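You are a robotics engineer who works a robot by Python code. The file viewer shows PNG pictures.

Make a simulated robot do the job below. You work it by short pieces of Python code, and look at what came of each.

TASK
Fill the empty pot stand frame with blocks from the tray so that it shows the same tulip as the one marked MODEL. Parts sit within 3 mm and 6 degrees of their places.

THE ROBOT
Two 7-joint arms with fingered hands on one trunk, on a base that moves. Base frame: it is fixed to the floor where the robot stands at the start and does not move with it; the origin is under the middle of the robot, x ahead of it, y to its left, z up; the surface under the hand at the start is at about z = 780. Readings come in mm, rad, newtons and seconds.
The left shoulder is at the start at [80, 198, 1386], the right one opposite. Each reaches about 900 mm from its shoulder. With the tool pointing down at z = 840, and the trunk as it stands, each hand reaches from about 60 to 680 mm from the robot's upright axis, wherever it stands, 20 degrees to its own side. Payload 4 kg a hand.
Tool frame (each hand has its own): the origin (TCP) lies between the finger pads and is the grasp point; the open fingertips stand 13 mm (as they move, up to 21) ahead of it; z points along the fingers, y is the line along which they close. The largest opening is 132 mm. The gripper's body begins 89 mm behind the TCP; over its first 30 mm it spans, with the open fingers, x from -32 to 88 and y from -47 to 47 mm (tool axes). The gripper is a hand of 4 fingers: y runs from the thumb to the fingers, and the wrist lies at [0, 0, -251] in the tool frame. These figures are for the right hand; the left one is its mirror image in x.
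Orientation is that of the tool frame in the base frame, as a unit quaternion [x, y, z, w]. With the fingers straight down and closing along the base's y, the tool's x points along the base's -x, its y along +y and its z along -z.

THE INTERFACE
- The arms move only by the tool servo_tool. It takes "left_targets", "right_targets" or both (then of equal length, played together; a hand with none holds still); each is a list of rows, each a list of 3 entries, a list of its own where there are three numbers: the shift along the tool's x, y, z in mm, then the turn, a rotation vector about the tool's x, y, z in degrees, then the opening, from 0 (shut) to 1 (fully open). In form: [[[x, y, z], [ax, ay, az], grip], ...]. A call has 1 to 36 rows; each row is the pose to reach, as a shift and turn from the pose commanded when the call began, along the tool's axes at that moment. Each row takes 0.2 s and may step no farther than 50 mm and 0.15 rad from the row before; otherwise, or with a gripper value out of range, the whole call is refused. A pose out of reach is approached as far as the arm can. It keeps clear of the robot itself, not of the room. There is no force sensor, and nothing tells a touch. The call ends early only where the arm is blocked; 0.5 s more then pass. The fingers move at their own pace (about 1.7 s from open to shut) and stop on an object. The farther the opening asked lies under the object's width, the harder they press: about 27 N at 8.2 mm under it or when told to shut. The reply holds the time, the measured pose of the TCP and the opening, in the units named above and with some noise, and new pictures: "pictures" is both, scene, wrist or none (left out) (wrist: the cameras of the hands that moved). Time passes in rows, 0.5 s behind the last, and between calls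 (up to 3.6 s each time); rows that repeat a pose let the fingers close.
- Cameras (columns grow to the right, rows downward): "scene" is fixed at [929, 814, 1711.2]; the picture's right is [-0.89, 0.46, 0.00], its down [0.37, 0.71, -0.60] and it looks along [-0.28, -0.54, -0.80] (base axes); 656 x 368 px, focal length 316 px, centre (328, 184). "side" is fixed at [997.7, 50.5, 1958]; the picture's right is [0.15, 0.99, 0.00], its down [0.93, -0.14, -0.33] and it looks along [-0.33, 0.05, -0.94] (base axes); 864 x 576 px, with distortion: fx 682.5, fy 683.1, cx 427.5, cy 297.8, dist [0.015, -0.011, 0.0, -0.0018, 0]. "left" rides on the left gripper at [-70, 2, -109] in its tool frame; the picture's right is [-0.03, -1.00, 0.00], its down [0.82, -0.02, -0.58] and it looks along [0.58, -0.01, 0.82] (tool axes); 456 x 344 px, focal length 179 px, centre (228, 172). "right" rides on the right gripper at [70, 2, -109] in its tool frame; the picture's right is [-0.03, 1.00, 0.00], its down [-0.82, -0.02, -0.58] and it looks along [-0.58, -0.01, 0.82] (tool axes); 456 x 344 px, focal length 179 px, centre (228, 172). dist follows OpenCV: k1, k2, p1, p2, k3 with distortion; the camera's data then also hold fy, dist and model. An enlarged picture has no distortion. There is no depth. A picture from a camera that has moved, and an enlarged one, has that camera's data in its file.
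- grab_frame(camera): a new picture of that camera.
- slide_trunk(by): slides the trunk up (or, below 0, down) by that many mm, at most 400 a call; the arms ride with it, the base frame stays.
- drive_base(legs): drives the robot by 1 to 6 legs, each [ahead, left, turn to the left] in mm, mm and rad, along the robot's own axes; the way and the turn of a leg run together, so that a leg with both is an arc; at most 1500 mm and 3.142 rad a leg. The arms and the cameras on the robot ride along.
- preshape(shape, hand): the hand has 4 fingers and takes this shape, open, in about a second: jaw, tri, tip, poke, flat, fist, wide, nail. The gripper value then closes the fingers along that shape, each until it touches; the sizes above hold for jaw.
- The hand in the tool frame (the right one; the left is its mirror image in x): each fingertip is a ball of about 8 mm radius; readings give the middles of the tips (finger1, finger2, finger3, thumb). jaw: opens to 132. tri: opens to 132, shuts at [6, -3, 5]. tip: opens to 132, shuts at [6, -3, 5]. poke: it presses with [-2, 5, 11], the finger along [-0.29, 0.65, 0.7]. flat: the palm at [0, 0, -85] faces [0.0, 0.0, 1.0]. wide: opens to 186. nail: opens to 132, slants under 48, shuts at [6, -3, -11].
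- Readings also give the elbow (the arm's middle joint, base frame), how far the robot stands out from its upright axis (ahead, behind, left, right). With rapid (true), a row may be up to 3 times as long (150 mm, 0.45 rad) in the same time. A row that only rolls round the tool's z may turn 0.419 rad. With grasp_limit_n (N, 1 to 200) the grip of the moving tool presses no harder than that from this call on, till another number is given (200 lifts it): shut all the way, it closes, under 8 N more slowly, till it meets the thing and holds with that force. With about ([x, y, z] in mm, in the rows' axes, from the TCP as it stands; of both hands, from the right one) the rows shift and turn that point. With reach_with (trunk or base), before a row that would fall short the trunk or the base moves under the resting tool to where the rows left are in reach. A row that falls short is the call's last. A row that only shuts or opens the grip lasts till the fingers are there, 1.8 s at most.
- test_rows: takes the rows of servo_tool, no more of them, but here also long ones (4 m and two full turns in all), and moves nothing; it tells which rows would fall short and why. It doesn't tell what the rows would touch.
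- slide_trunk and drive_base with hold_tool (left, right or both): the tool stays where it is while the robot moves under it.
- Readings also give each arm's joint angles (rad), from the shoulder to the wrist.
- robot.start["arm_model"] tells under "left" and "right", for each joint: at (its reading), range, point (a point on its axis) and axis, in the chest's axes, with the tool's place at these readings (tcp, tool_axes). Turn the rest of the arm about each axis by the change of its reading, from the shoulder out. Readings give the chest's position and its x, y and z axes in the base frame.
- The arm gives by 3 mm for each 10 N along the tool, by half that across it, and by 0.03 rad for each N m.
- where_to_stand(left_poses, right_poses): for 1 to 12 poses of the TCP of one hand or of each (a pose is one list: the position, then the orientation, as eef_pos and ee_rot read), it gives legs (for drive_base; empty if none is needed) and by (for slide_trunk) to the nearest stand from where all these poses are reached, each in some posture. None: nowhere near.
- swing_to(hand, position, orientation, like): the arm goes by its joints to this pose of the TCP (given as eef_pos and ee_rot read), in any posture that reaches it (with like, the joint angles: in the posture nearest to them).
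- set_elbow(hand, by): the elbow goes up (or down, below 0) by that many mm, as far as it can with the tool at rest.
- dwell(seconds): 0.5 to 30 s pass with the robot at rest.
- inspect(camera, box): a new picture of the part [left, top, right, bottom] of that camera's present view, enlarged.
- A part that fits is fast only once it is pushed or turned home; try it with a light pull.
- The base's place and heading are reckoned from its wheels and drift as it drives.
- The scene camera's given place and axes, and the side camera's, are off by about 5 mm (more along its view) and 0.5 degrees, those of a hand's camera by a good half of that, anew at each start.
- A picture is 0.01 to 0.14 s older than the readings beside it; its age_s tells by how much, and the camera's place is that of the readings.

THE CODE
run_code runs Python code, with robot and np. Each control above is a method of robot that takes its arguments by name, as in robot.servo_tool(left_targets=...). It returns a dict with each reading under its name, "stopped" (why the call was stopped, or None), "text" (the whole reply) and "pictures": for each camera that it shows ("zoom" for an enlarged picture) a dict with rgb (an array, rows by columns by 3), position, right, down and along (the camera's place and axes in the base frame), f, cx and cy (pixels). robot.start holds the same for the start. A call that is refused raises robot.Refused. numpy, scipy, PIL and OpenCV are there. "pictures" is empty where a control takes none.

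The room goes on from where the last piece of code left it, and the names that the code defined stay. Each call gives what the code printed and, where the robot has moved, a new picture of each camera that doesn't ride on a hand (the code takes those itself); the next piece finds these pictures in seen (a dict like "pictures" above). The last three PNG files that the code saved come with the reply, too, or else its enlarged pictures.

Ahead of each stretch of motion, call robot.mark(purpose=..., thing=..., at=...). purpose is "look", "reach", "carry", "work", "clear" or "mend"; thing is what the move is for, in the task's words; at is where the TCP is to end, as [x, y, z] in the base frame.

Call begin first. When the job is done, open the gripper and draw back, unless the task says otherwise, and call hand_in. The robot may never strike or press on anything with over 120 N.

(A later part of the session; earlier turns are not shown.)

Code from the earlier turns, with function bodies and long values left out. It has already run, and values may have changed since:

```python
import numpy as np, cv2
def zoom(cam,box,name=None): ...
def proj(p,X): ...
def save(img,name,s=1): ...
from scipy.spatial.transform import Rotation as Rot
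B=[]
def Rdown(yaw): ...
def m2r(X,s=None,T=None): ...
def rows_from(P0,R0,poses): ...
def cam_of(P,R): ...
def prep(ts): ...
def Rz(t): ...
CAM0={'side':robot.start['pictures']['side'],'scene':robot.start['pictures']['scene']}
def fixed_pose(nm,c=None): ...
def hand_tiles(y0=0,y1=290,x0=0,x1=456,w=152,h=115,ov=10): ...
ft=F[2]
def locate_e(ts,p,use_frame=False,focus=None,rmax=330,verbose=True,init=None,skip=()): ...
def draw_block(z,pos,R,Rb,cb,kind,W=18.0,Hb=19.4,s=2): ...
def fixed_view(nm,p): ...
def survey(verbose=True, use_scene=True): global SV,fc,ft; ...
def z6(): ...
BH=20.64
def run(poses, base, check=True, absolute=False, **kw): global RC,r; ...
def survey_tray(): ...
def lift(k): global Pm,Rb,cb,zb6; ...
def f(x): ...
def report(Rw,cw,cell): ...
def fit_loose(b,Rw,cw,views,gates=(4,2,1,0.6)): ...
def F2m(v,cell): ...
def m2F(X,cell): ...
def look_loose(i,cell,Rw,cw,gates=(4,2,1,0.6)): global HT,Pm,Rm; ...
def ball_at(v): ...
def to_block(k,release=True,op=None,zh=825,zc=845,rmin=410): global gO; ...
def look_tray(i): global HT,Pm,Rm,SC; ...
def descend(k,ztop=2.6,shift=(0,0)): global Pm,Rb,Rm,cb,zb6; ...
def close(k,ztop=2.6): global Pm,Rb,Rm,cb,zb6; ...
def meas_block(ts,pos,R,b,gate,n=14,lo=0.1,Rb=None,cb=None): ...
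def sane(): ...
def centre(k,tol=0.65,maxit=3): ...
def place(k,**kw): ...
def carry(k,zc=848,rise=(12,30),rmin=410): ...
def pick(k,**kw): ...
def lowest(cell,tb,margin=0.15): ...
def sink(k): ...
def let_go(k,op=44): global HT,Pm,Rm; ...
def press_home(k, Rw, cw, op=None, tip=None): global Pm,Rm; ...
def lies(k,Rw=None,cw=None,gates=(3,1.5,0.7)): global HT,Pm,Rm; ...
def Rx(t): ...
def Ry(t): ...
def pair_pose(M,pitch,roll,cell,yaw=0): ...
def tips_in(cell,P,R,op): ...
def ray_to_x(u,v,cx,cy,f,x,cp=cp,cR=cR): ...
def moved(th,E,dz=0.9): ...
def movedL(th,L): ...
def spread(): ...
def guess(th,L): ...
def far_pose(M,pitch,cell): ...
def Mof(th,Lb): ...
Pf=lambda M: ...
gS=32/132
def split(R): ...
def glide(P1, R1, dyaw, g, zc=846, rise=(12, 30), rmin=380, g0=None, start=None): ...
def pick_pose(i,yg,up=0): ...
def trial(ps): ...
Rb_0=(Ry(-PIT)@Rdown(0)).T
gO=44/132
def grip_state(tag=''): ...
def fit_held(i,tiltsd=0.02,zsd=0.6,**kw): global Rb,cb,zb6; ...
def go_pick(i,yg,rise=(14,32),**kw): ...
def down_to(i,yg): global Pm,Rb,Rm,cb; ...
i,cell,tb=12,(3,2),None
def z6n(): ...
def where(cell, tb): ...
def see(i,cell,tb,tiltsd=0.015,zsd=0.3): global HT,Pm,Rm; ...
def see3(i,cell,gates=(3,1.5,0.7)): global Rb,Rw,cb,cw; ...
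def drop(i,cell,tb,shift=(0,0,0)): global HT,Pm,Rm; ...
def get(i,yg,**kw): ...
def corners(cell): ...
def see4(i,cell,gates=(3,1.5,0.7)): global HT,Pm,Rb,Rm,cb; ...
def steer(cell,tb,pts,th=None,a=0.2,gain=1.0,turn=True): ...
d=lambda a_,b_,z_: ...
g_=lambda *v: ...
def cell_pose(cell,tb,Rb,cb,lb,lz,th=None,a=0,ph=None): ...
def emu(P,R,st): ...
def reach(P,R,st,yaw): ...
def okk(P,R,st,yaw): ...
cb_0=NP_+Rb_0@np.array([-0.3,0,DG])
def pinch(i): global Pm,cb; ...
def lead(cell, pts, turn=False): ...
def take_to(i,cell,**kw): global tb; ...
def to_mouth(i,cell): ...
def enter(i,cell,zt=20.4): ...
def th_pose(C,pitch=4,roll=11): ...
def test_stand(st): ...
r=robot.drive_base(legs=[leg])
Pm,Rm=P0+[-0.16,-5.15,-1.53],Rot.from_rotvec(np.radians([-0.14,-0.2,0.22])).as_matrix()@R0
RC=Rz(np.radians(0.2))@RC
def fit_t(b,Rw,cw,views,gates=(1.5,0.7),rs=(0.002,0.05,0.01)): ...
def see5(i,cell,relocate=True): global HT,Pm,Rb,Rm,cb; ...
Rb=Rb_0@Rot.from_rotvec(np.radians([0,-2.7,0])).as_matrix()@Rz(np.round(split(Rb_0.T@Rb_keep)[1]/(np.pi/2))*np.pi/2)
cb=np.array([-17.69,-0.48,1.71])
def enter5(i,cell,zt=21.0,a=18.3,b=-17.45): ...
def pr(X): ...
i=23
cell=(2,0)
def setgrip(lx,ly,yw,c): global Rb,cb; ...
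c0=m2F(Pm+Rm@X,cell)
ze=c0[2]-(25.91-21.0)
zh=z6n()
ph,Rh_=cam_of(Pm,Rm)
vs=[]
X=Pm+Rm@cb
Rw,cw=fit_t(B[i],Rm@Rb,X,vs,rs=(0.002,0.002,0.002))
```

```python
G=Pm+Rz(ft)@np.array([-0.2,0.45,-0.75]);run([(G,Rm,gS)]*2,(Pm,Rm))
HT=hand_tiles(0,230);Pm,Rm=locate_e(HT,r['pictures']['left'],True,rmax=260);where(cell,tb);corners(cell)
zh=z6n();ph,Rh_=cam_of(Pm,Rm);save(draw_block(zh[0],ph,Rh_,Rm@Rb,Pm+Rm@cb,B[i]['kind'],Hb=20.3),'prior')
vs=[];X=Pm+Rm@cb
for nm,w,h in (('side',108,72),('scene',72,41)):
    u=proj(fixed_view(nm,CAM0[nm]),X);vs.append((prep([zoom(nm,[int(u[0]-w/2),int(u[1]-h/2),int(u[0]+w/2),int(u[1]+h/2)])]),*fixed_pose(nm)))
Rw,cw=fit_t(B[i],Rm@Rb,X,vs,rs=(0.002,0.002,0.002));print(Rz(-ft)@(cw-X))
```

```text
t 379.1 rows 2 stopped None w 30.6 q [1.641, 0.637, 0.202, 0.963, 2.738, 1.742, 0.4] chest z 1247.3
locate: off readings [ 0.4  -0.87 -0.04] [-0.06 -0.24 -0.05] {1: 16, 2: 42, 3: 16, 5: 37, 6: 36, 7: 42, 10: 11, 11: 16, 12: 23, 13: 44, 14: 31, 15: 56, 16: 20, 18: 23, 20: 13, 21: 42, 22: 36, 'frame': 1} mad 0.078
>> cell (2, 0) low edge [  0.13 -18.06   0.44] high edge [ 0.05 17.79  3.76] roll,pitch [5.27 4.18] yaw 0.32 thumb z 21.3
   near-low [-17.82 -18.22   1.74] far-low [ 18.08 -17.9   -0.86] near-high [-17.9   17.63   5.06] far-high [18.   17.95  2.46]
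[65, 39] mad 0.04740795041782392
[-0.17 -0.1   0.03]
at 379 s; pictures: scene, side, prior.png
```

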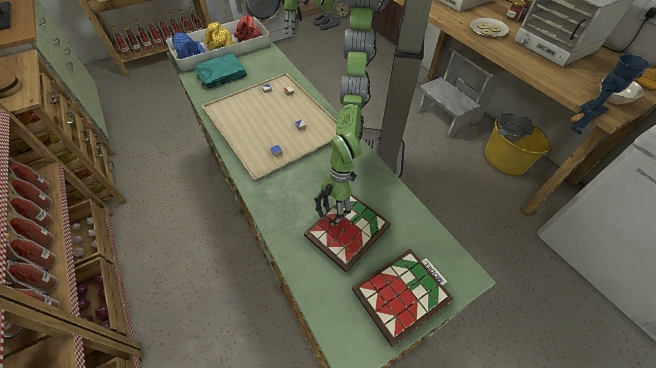

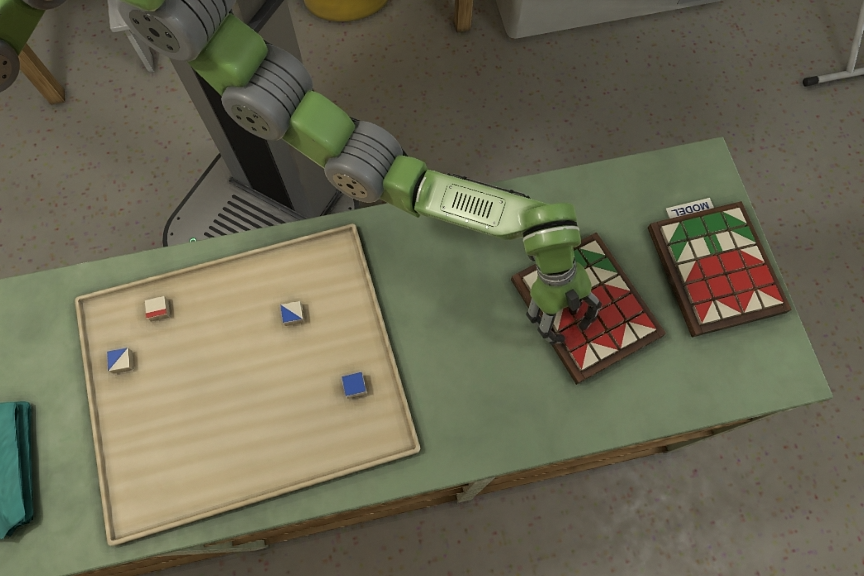

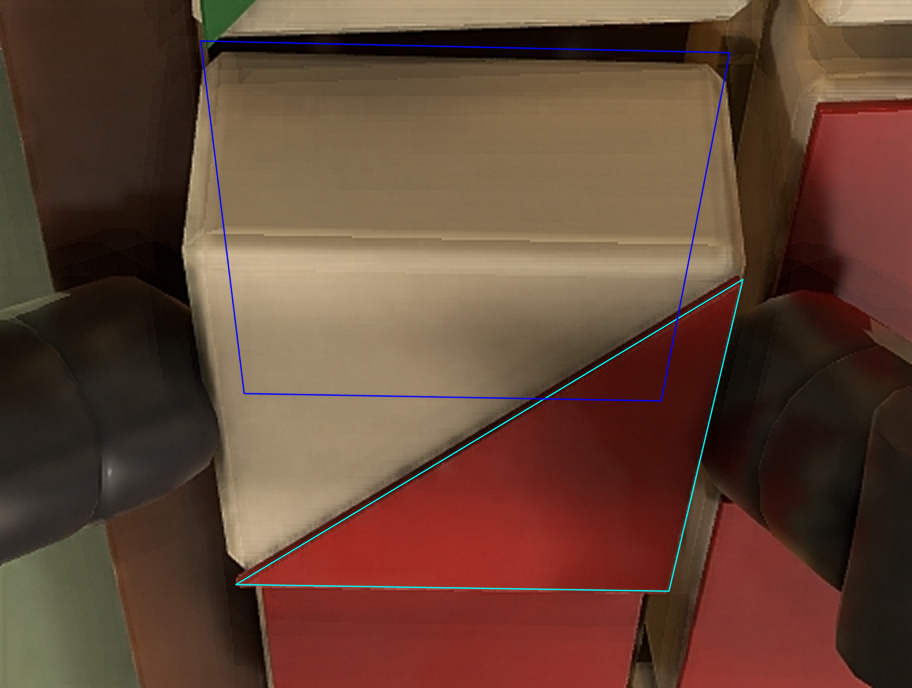

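```python
ok,Rw,cw=drop(i,cell,tb)
```

```text
t 380.6 rows 1 stopped None w 45.9 q [1.642, 0.635, 0.202, 0.965, 2.74, 1.74, 0.4] chest z 1247.3
locate: off readings [ 0.84 -1.15  0.81] [-0.14 -0.11 -0.  ] {1: 17, 2: 42, 3: 17, 5: 56, 6: 36, 7: 42, 10: 12, 11: 16, 12: 18, 13: 40, 14: 42, 15: 54, 16: 20, 18: 29, 20: 11, 21: 42, 22: 36, 'frame': 0} mad 0.079
[72, 67, 39] mad 0.04250486748512427
turn in frame axes [ 0.05 -0.48  0.21]
top [18.17 18.46 10.44]
top [ 18.3  -17.54  10.41]
top [-17.83  18.33  10.13]
top [-17.7  -17.67  10.1 ]
bottom [18.34 18.48 -9.56]
bottom [ 18.47 -17.52  -9.59]
bottom [-17.66  18.35  -9.87]
bottom [-17.53 -17.65  -9.89]
tips [array([  0.81, -31.28,  14.81]), array([ 34.79, -33.22,  27.46]), array([34.92, 26.91, 34.23]), array([ 0.67, 30.76, 20.49])]
lies at [ 0.23  0.4  -0.23] lean [-0.48 -0.05] True
at 381 s; pictures: scene, side, fit.png, sv.png, cv.png
```

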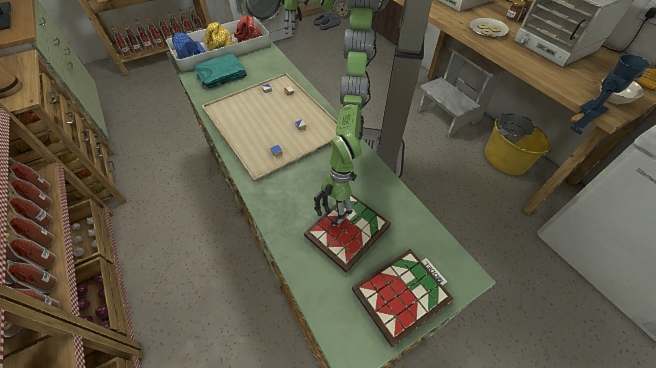

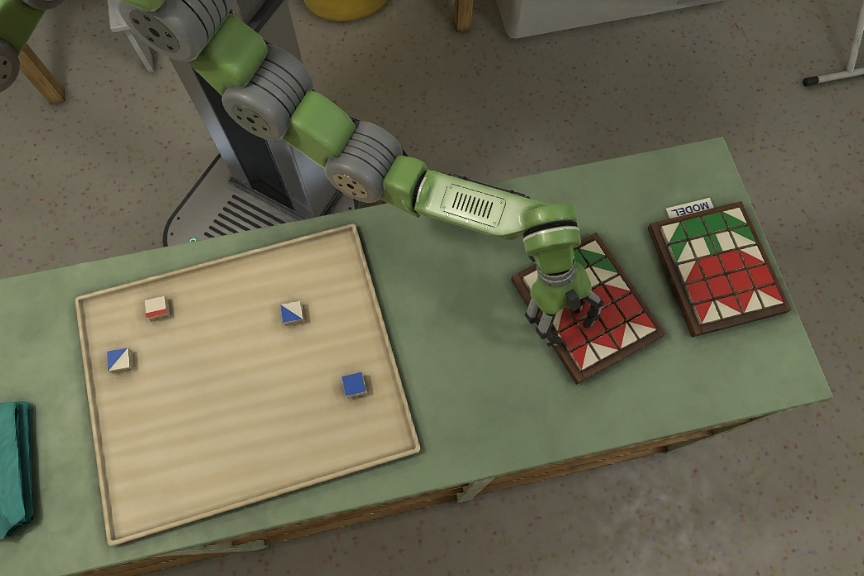

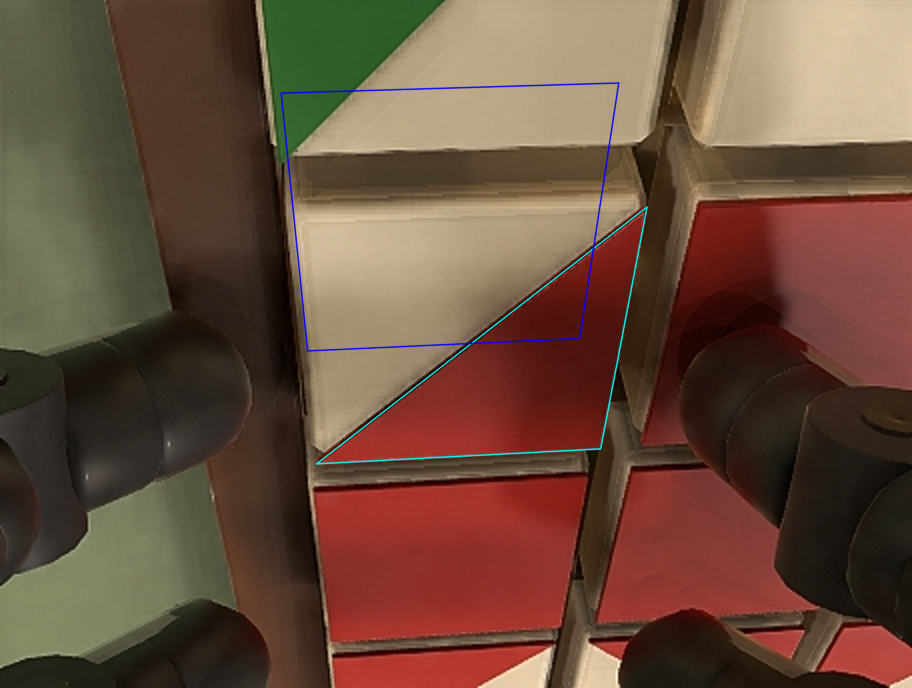

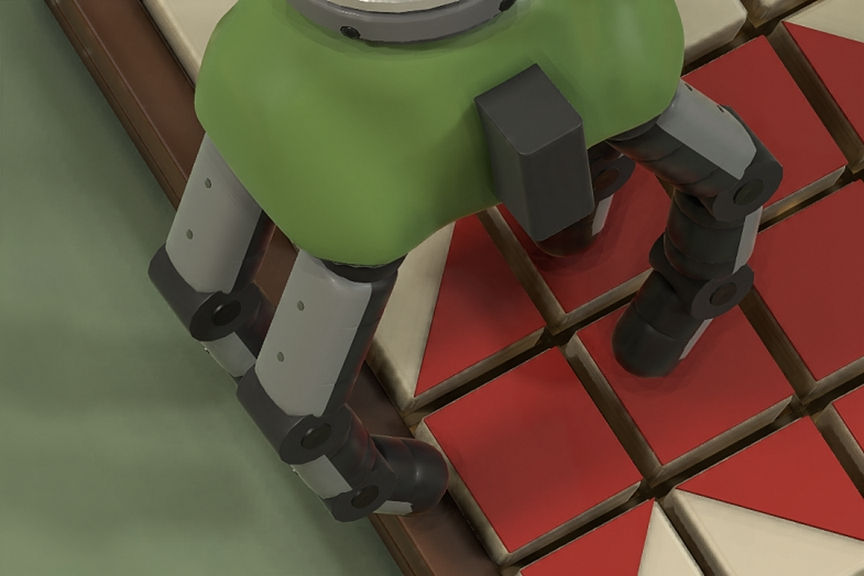

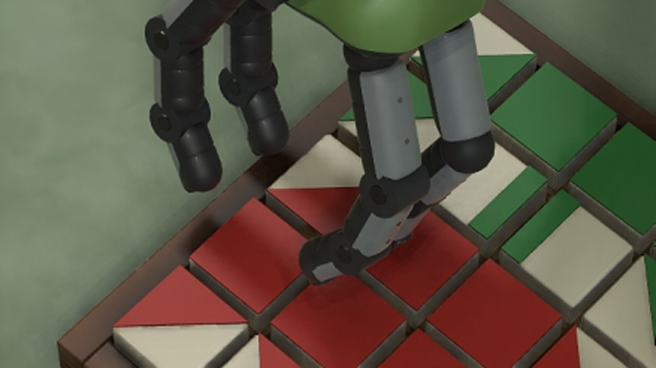

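```python
A=Pm.copy();Zp=np.array([580,150,945.]);R1=Rz(ft)@Ry(-np.radians(12))@Rdown(0);rv=Rot.from_matrix(R1@RC.T).as_rotvec()
ps=[]
for u,w,g_ in ((0,0.12,gO),(0.04,0.33,0.45),(0.16,0.56,0.7),(0.35,0.75,1),(0.57,0.88,1),(0.78,0.96,1),(0.93,0.99,1),(1,1,1)):
    ps.append((np.r_[A[:2]+(Zp-A)[:2]*u,A[2]+(Zp-A)[2]*w],Rot.from_rotvec(rv*u).as_matrix()@RC,g_))
print([round(np.linalg.norm(ps[j+1][0]-ps[j][0]),1) for j in range(len(ps)-1)])
print(robot.test_rows(left_targets=rows_from(Pm,RC,ps))['text'].split('\n')[0])
robot.mark(purpose='clear',thing='filled pot stand frame',at=[float(a) for a in m2r(Zp)])
run(ps,(Pm,Rm),absolute=True)
survey(True);survey_tray()
save(zoom('side',[500,185,800,385]),'both');save(zoom('scene',[295,185,465,350]),'both2')
```

```text
[np.float64(26.5), np.float64(37.6), np.float64(46.6), np.float64(49.7), np.float64(46.0), np.float64(32.4), np.float64(15.1)]
every row is in reach
t 382.9 rows 8 stopped None w 131.5 q [1.585, -0.23, 1.267, 1.215, 1.958, 2.88, -0.239] chest z 1247.3
frame moved [0. 0.] 0.0 n 0
  placed 1 (0, 1) off [-0.01  0.15] yaw -0.08 height -0.17 tilt [-0.13 -0.48] [56, 56]
  placed 2 (1, 0) off [-0.42 -0.14] yaw 0.08 height 0.21 tilt [ 0.66 -0.11] [42, 42]
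  placed 3 (0, 2) off [-0.12  0.08] yaw 0.1 height -0.24 tilt [-0.41 -0.43] [56, 56]
  placed 5 (3, 0) off [ 0.26 -0.18] yaw 0.44 height -0.1 tilt [-0.26  0.03] [56, 56]
  placed 6 (1, 2) off [-0.25  0.49] yaw -0.19 height -0.24 tilt [-0.86 -0.71] [36, 36]
  placed 7 (4, 0) off [-0.33 -0.08] yaw -0.05 height -0.17 tilt [-1.17  1.3 ] [42, 42]
  placed 8 (0, 3) off [ 0.41 -0.28] yaw 0.01 height -0.12 tilt [-0.31 -0.92] [42, 42]
  placed 10 (4, 2) off [0.21 0.42] yaw -0.31 height -0.13 tilt [-1.12  1.02] [42, 42]
  placed 11 (0, 0) off [-0.49  0.24] yaw -0.4 height -0.51 tilt [ 1.1  -0.78] [42, 42]
  placed 12 (3, 2) off [-0.44  0.23] yaw -0.01 height -0.04 tilt [-0.36 -0.23] [56, 56]
  placed 13 (3, 3) off [-0.06 -0.4 ] yaw -0.01 height -0.06 tilt [-0.23 -0.23] [56, 56]
  placed 14 (2, 1) off [0.11 0.34] yaw 0.14 height -0.09 tilt [-0.19 -0.28] [56, 56]
  placed 15 (2, 2) off [0.38 0.06] yaw -0.2 height -0.17 tilt [-0.59 -0.18] [56, 56]
  placed 16 (1, 3) off [ 0.03 -0.42] yaw 0.0 height -0.19 tilt [-0.2  -0.52] [42, 42]
  placed 18 (3, 1) off [-0.4  -0.04] yaw 0.06 height -0.05 tilt [-0.6  -0.06] [56, 56]
  placed 19 (4, 3) off [ 0.68 -0.41] yaw 0.01 height -0.2 tilt [-0.16  1.01] [42, 42]
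  placed 20 (4, 1) off [-0.04 -0.49] yaw 0.0 height -0.05 tilt [-0.78  0.93] [42, 42]
  placed 21 (2, 3) off [-0.5   0.34] yaw -0.16 height -0.01 tilt [-0.02  0.55] [42, 42]
  placed 22 (1, 1) off [ 0.16 -0.32] yaw -0.05 height -0.17 tilt [-0.11 -0.44] [36, 36]
  placed 23 (2, 0) off [0.23 0.35] yaw 0.21 height -0.2 tilt [-0.3   0.42] [42, 42]
at 383 s; pictures: scene, side, both.png, both2.png
```

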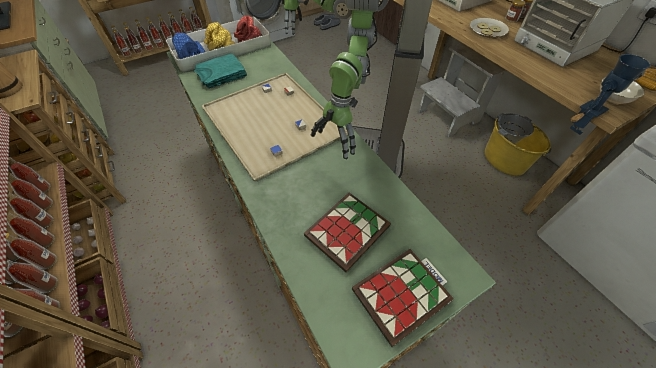

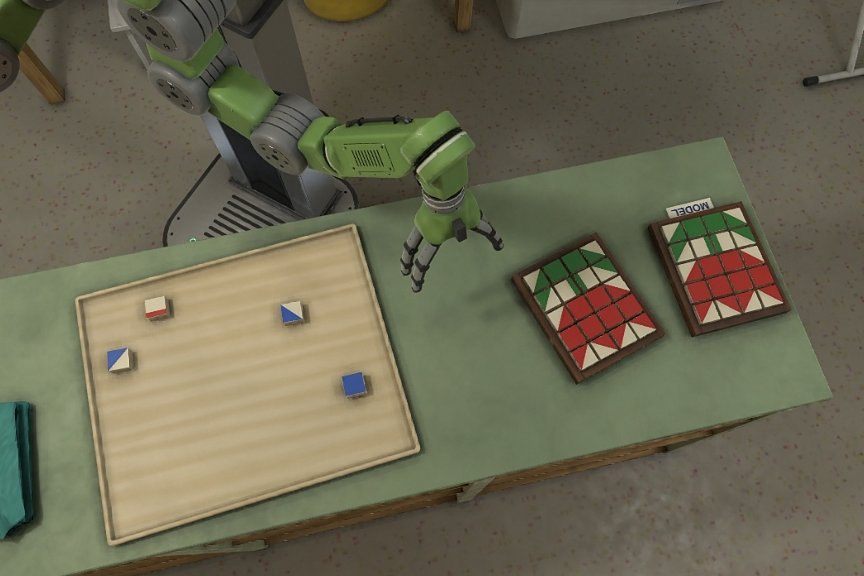

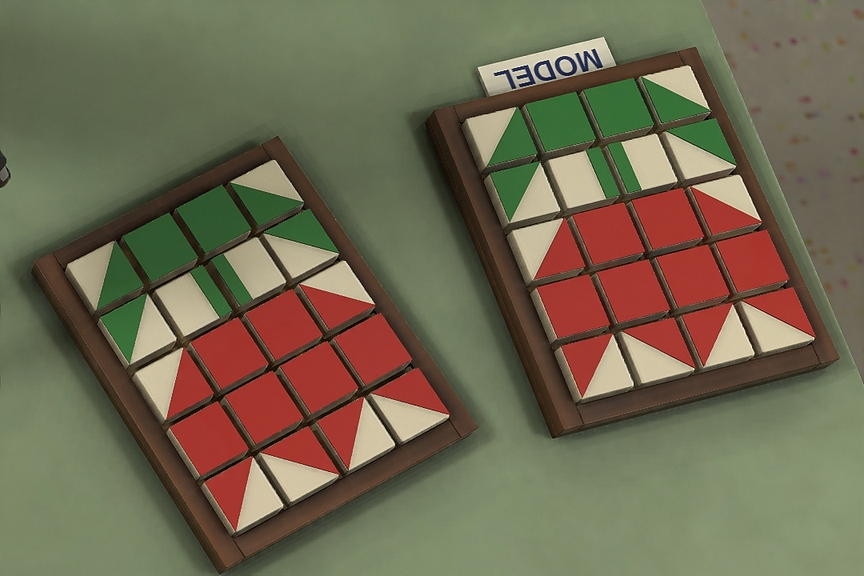

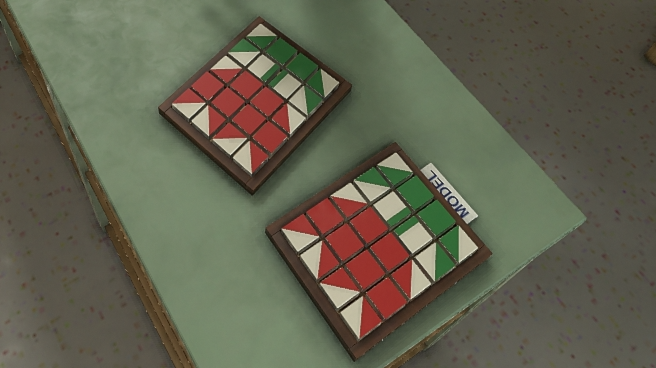

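Request:
hand_in()

```text
Handed in.
```

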